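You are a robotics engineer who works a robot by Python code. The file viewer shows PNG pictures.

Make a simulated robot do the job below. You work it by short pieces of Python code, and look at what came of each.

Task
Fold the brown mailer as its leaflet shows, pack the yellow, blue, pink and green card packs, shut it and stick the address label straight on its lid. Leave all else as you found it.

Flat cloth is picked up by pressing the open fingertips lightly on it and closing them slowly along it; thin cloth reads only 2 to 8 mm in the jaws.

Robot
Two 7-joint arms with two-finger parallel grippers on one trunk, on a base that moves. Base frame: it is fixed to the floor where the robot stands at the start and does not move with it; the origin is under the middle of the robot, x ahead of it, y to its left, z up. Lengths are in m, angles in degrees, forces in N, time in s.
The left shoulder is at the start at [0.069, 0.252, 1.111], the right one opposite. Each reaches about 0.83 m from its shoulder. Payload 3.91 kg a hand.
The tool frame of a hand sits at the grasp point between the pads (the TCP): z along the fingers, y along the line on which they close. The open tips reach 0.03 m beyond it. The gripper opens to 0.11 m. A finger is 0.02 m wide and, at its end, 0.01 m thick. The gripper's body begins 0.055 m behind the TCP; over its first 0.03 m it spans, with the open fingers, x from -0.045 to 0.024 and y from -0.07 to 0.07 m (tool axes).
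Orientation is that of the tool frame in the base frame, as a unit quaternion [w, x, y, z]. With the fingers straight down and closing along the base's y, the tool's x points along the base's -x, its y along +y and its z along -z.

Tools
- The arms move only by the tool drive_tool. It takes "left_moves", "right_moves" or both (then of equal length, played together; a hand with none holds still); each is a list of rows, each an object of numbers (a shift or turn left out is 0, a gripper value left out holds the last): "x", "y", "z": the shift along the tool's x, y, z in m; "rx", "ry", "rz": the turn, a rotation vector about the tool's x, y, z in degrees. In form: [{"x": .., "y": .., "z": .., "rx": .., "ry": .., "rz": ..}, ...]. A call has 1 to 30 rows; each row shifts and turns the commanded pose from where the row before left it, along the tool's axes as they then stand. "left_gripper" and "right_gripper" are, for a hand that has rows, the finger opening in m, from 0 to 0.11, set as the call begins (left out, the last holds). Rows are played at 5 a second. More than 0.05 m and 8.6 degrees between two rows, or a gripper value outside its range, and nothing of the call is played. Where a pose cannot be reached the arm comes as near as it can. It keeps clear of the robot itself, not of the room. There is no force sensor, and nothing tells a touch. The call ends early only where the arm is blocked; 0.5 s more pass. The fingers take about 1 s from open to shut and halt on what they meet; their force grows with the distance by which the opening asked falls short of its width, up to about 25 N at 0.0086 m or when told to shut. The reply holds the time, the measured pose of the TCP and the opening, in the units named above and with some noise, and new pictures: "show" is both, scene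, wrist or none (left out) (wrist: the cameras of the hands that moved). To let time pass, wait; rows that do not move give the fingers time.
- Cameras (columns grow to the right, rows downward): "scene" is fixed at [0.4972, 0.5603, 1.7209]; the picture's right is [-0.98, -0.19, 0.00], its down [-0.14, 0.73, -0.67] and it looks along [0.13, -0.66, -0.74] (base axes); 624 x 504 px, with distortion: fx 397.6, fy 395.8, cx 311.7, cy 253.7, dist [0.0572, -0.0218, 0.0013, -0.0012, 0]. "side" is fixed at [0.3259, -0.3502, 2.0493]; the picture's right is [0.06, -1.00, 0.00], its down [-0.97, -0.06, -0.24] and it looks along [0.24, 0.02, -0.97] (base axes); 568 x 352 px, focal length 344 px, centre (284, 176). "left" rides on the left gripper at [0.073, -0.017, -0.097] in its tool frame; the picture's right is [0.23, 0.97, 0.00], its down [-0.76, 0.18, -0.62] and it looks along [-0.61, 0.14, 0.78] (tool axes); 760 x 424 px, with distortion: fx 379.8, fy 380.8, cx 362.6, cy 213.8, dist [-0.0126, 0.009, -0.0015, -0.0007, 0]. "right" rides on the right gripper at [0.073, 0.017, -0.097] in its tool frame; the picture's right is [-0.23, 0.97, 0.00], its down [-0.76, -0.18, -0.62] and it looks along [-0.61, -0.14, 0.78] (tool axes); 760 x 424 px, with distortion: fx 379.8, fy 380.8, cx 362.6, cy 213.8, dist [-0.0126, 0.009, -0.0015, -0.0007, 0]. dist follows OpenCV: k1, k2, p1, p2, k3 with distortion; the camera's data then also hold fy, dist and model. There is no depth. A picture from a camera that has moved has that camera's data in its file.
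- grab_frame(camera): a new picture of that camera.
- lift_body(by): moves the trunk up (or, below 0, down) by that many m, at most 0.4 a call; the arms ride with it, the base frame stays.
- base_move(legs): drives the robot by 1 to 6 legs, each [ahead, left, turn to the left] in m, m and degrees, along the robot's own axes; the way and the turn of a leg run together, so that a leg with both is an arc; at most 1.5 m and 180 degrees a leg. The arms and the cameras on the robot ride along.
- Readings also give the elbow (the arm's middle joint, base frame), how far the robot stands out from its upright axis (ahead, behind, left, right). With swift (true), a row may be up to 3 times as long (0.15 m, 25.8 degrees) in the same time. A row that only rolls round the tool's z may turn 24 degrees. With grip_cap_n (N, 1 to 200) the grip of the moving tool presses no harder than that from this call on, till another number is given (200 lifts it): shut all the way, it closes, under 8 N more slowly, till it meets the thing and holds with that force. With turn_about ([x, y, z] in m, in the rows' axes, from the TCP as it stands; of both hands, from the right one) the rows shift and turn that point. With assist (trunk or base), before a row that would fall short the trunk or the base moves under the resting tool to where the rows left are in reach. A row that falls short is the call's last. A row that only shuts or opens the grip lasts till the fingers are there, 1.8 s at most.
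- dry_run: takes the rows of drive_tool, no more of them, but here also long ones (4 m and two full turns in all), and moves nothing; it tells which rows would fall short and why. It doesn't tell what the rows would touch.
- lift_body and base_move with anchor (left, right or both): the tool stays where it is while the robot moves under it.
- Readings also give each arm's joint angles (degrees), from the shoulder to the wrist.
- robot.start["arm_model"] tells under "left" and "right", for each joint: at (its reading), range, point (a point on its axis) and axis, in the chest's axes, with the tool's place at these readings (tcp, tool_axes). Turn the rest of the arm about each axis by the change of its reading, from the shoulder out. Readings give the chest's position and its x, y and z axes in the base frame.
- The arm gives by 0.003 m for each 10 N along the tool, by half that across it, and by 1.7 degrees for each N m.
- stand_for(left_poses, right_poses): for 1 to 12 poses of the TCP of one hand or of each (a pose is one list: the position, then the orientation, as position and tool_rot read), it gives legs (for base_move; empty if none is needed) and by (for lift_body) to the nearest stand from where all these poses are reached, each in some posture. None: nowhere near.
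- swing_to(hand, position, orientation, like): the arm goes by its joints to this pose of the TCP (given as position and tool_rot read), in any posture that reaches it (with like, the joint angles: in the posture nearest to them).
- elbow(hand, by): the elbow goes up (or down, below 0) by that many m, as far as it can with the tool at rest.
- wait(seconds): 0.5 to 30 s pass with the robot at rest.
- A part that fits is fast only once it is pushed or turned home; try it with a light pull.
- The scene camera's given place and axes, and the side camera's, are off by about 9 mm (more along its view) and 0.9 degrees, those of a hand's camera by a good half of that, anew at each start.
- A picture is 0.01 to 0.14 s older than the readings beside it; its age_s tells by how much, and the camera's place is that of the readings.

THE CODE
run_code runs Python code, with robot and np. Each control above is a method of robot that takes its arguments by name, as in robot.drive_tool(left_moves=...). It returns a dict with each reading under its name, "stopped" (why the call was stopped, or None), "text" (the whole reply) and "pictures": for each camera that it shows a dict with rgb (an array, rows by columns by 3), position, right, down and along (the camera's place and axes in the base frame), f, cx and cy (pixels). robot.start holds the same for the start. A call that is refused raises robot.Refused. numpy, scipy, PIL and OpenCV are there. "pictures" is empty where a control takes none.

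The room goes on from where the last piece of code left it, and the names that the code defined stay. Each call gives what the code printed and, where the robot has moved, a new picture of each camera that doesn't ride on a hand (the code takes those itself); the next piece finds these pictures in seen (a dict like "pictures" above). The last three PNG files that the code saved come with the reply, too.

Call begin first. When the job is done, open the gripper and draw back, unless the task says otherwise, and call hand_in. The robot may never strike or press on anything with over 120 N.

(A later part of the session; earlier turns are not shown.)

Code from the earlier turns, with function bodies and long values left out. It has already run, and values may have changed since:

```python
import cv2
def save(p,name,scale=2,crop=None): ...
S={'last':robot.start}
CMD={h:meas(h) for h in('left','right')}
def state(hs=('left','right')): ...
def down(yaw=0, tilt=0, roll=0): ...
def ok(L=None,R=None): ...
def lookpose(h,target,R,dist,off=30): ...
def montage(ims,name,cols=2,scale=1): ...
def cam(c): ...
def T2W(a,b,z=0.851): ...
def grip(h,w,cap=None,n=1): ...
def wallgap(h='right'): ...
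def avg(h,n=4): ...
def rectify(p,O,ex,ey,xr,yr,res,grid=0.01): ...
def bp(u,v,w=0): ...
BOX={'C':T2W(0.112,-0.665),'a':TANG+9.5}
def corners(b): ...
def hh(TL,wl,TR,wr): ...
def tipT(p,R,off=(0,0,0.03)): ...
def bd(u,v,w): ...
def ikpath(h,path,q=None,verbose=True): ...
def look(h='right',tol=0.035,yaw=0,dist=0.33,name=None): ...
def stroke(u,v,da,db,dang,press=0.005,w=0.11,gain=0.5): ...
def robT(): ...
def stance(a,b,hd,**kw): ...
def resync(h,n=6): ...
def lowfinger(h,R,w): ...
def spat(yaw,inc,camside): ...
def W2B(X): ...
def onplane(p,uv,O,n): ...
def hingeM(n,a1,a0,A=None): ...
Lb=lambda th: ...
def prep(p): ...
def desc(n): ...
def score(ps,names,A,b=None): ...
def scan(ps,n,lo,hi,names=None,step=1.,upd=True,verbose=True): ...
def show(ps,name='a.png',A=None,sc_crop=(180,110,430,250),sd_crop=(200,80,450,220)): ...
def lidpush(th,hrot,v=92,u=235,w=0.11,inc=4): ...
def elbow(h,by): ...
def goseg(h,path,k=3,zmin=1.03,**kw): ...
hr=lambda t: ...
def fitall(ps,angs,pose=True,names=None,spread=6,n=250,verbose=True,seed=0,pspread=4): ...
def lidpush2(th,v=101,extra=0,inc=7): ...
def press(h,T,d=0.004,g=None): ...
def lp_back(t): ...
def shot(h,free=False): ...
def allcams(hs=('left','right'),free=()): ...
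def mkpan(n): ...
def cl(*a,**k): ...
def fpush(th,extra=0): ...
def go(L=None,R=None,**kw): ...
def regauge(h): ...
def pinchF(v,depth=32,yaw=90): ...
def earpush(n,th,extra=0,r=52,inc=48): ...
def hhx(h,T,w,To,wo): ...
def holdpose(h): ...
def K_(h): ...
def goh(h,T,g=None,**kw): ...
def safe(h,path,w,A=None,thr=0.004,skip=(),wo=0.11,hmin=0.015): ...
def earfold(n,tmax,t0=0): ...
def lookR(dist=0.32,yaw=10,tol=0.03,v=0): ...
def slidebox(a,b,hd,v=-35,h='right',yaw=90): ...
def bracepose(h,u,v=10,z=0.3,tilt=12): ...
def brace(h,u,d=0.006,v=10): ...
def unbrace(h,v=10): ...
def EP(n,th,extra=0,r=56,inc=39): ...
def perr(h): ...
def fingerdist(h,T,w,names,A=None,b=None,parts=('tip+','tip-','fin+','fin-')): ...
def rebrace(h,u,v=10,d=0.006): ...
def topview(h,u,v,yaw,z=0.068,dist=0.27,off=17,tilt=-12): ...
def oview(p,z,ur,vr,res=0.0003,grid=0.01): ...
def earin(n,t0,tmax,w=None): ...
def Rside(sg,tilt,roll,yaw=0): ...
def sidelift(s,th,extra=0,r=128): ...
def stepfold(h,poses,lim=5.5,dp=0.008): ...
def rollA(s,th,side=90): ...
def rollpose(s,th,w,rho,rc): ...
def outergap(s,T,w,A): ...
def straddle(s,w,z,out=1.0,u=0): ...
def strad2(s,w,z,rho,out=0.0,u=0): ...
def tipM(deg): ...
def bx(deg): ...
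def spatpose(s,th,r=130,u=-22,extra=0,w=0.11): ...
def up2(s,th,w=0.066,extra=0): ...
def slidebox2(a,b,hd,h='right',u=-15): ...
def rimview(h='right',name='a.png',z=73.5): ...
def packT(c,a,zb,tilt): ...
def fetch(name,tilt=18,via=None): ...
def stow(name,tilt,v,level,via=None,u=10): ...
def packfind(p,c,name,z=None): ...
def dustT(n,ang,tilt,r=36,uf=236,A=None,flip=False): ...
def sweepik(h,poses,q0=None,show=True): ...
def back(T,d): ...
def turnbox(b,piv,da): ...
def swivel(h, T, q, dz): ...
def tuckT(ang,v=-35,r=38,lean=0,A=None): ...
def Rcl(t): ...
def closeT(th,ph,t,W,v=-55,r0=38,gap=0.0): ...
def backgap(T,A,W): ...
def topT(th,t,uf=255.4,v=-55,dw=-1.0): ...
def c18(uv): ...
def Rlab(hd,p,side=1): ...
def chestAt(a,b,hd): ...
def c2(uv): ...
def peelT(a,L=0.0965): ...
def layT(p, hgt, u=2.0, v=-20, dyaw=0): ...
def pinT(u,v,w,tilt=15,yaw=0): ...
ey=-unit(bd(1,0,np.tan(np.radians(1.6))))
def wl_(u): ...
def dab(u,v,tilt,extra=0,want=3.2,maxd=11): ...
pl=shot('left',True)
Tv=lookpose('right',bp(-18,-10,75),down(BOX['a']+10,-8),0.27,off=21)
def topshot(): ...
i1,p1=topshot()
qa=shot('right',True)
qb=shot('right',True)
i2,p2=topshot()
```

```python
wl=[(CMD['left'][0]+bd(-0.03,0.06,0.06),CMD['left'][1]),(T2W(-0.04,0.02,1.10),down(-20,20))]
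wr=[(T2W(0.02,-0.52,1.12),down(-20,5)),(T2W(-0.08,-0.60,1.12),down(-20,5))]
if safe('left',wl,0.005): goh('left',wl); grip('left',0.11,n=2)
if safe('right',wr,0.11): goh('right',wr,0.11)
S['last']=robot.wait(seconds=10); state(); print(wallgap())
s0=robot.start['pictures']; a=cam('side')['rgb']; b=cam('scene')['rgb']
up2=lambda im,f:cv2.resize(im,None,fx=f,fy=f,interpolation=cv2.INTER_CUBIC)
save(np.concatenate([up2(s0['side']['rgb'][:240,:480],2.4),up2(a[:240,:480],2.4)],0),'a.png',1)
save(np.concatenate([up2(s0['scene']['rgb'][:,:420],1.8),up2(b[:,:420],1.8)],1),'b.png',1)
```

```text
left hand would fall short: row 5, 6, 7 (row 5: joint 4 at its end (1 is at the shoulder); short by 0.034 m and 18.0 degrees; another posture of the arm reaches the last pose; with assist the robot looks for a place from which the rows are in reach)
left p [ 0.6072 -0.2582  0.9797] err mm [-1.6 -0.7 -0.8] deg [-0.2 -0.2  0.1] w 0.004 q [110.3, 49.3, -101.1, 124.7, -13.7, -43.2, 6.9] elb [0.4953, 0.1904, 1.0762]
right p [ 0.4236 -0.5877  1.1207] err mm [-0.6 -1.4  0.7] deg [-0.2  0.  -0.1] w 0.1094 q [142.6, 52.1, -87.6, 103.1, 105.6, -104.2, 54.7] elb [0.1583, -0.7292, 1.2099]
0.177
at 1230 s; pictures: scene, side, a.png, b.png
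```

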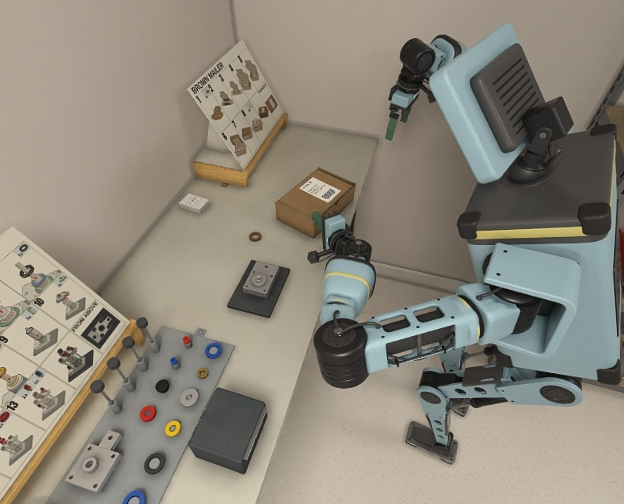

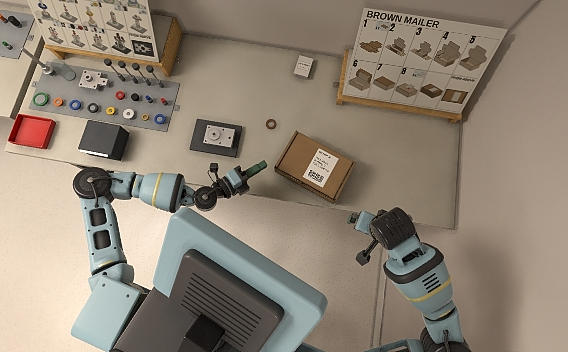

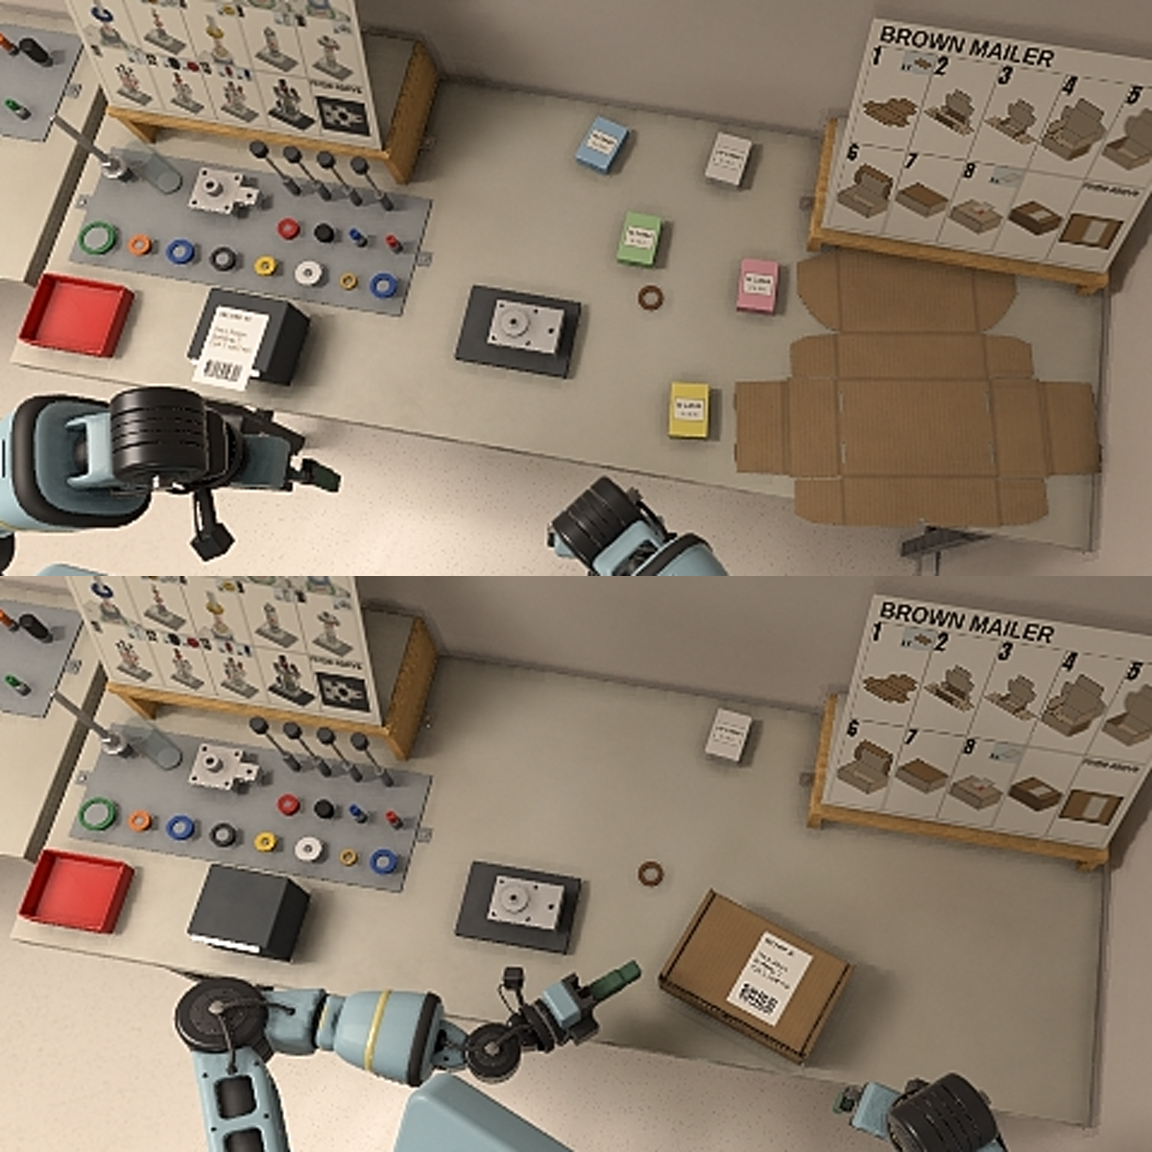

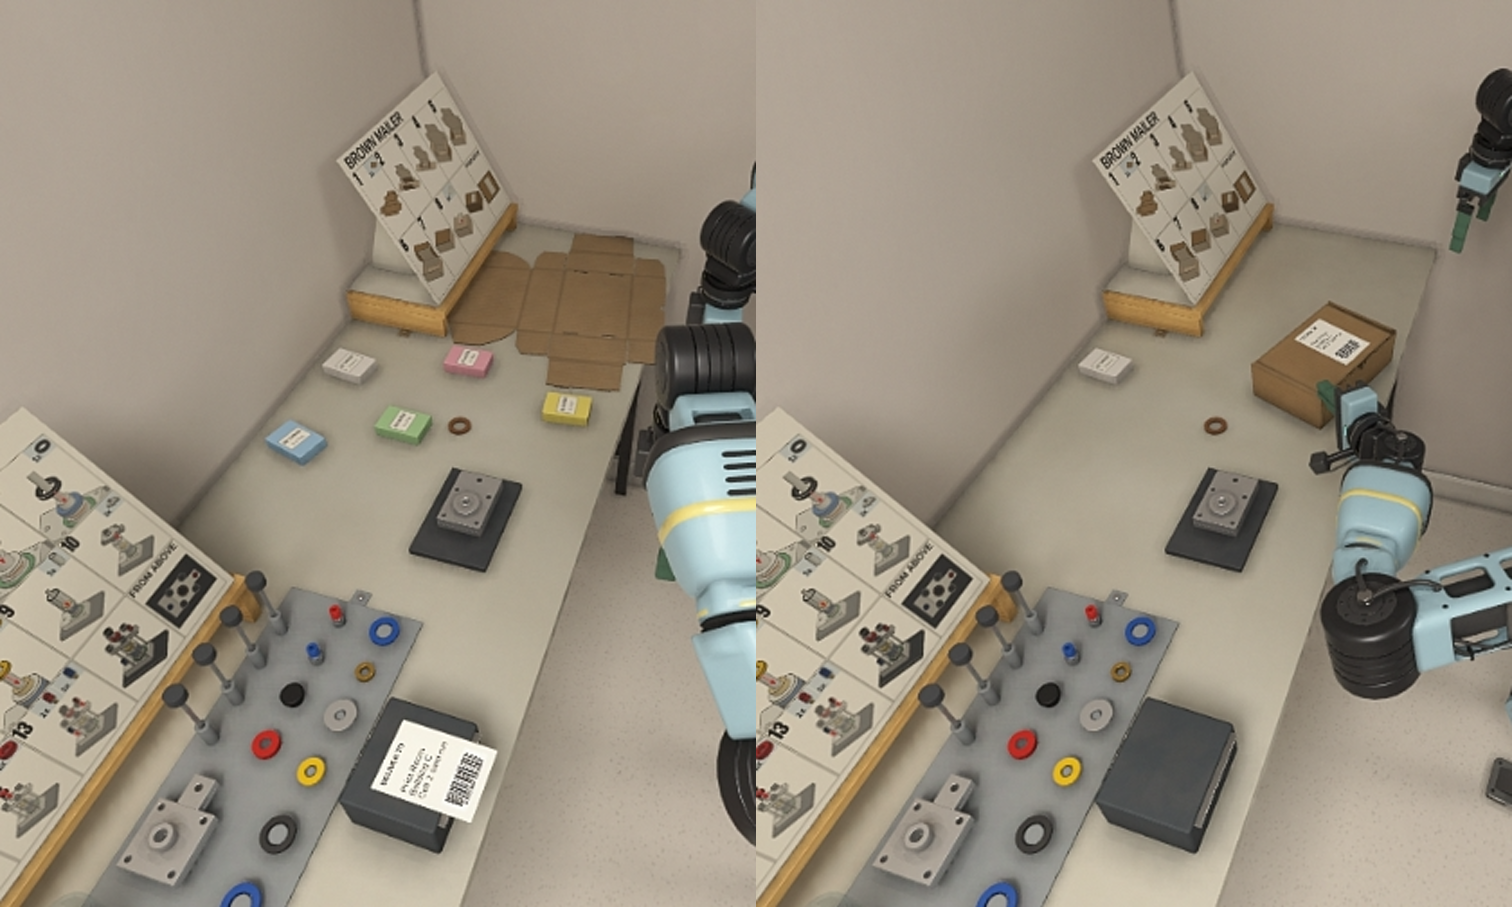

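```python
wl=[(CMD['left'][0]+bd(0,0.04,0.08),CMD['left'][1]),(T2W(0.10,-0.10,1.10),Rlab(-45,55,1)),(T2W(0.04,0.04,1.12),down(-70,5))]
ikpath('left',wl)
if safe('left',wl,0.005): goh('left',wl); grip('left',0.11,n=2)
S['last']=robot.wait(seconds=15); state()
a=cam('side')['rgb']; b=cam('scene')['rgb']
save(np.concatenate([up2(a[110:220,250:390],5),up2(b[150:260,250:390],5)],1),'a.png',1)
```

```text
True [ 125.   57. -102.  127.    3.  -36.    1.] elbow [-0.12  0.22  1.13]
True [ 170.   51. -132.  109.  105.  -50.  -66.] elbow [-0.18  0.21  1.28]
True [ 170.   61. -123.  100.  116.  -95.  -18.] elbow [-0.2   0.25  1.25]
left width 0.1098 
left p [0.6204 0.0346 1.1193] err mm [ 1.3 -0.4 -0.7] deg [-0.2 -0.1 -0. ] w 0.1098 q [153.4, 64.4, -101.0, 99.4, 109.8, -102.6, -14.7] elb [0.4228, 0.2734, 1.206]
right p [ 0.4236 -0.5877  1.1207] err mm [-0.6 -1.4  0.7] deg [-0.2  0.  -0.1] w 0.1094 q [142.7, 52.0, -87.6, 103.1, 105.6, -104.3, 54.7] elb [0.1583, -0.7292, 1.2099]
at 1251 s; pictures: scene, side, a.png
```

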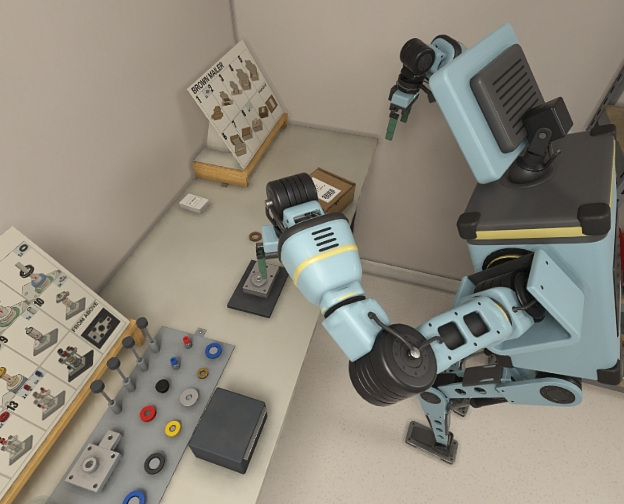

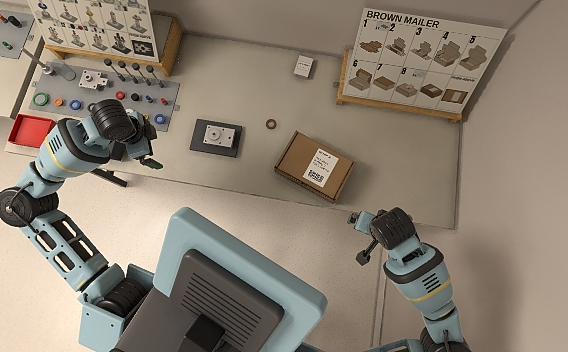

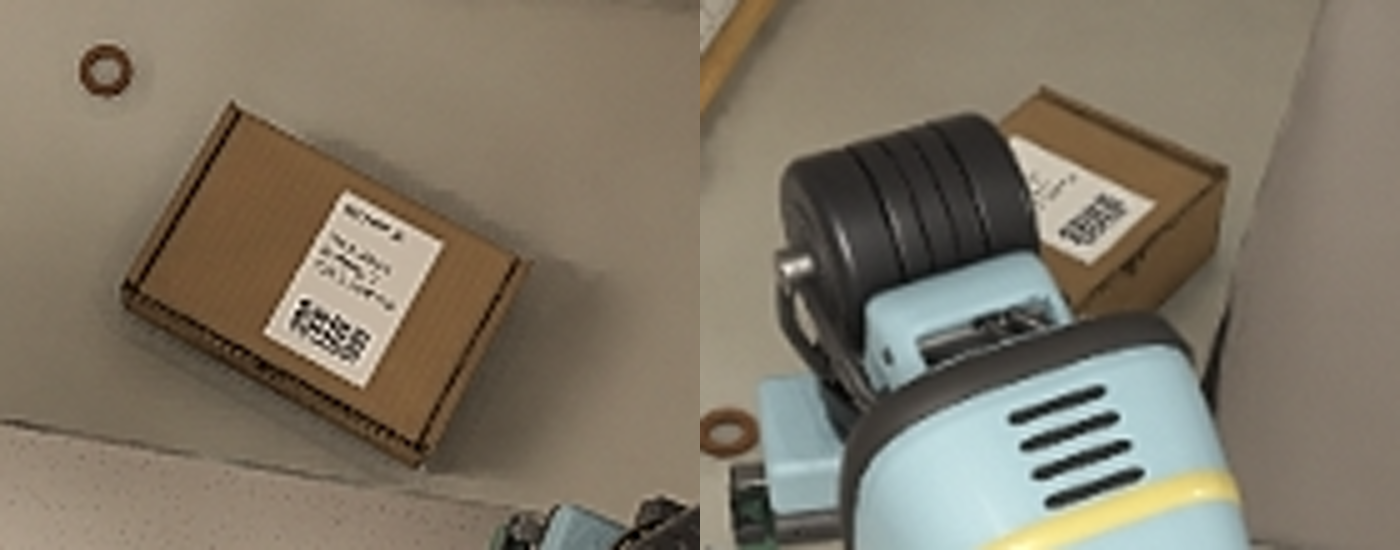

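Request:
hand_in()

```text
Handed in.
```

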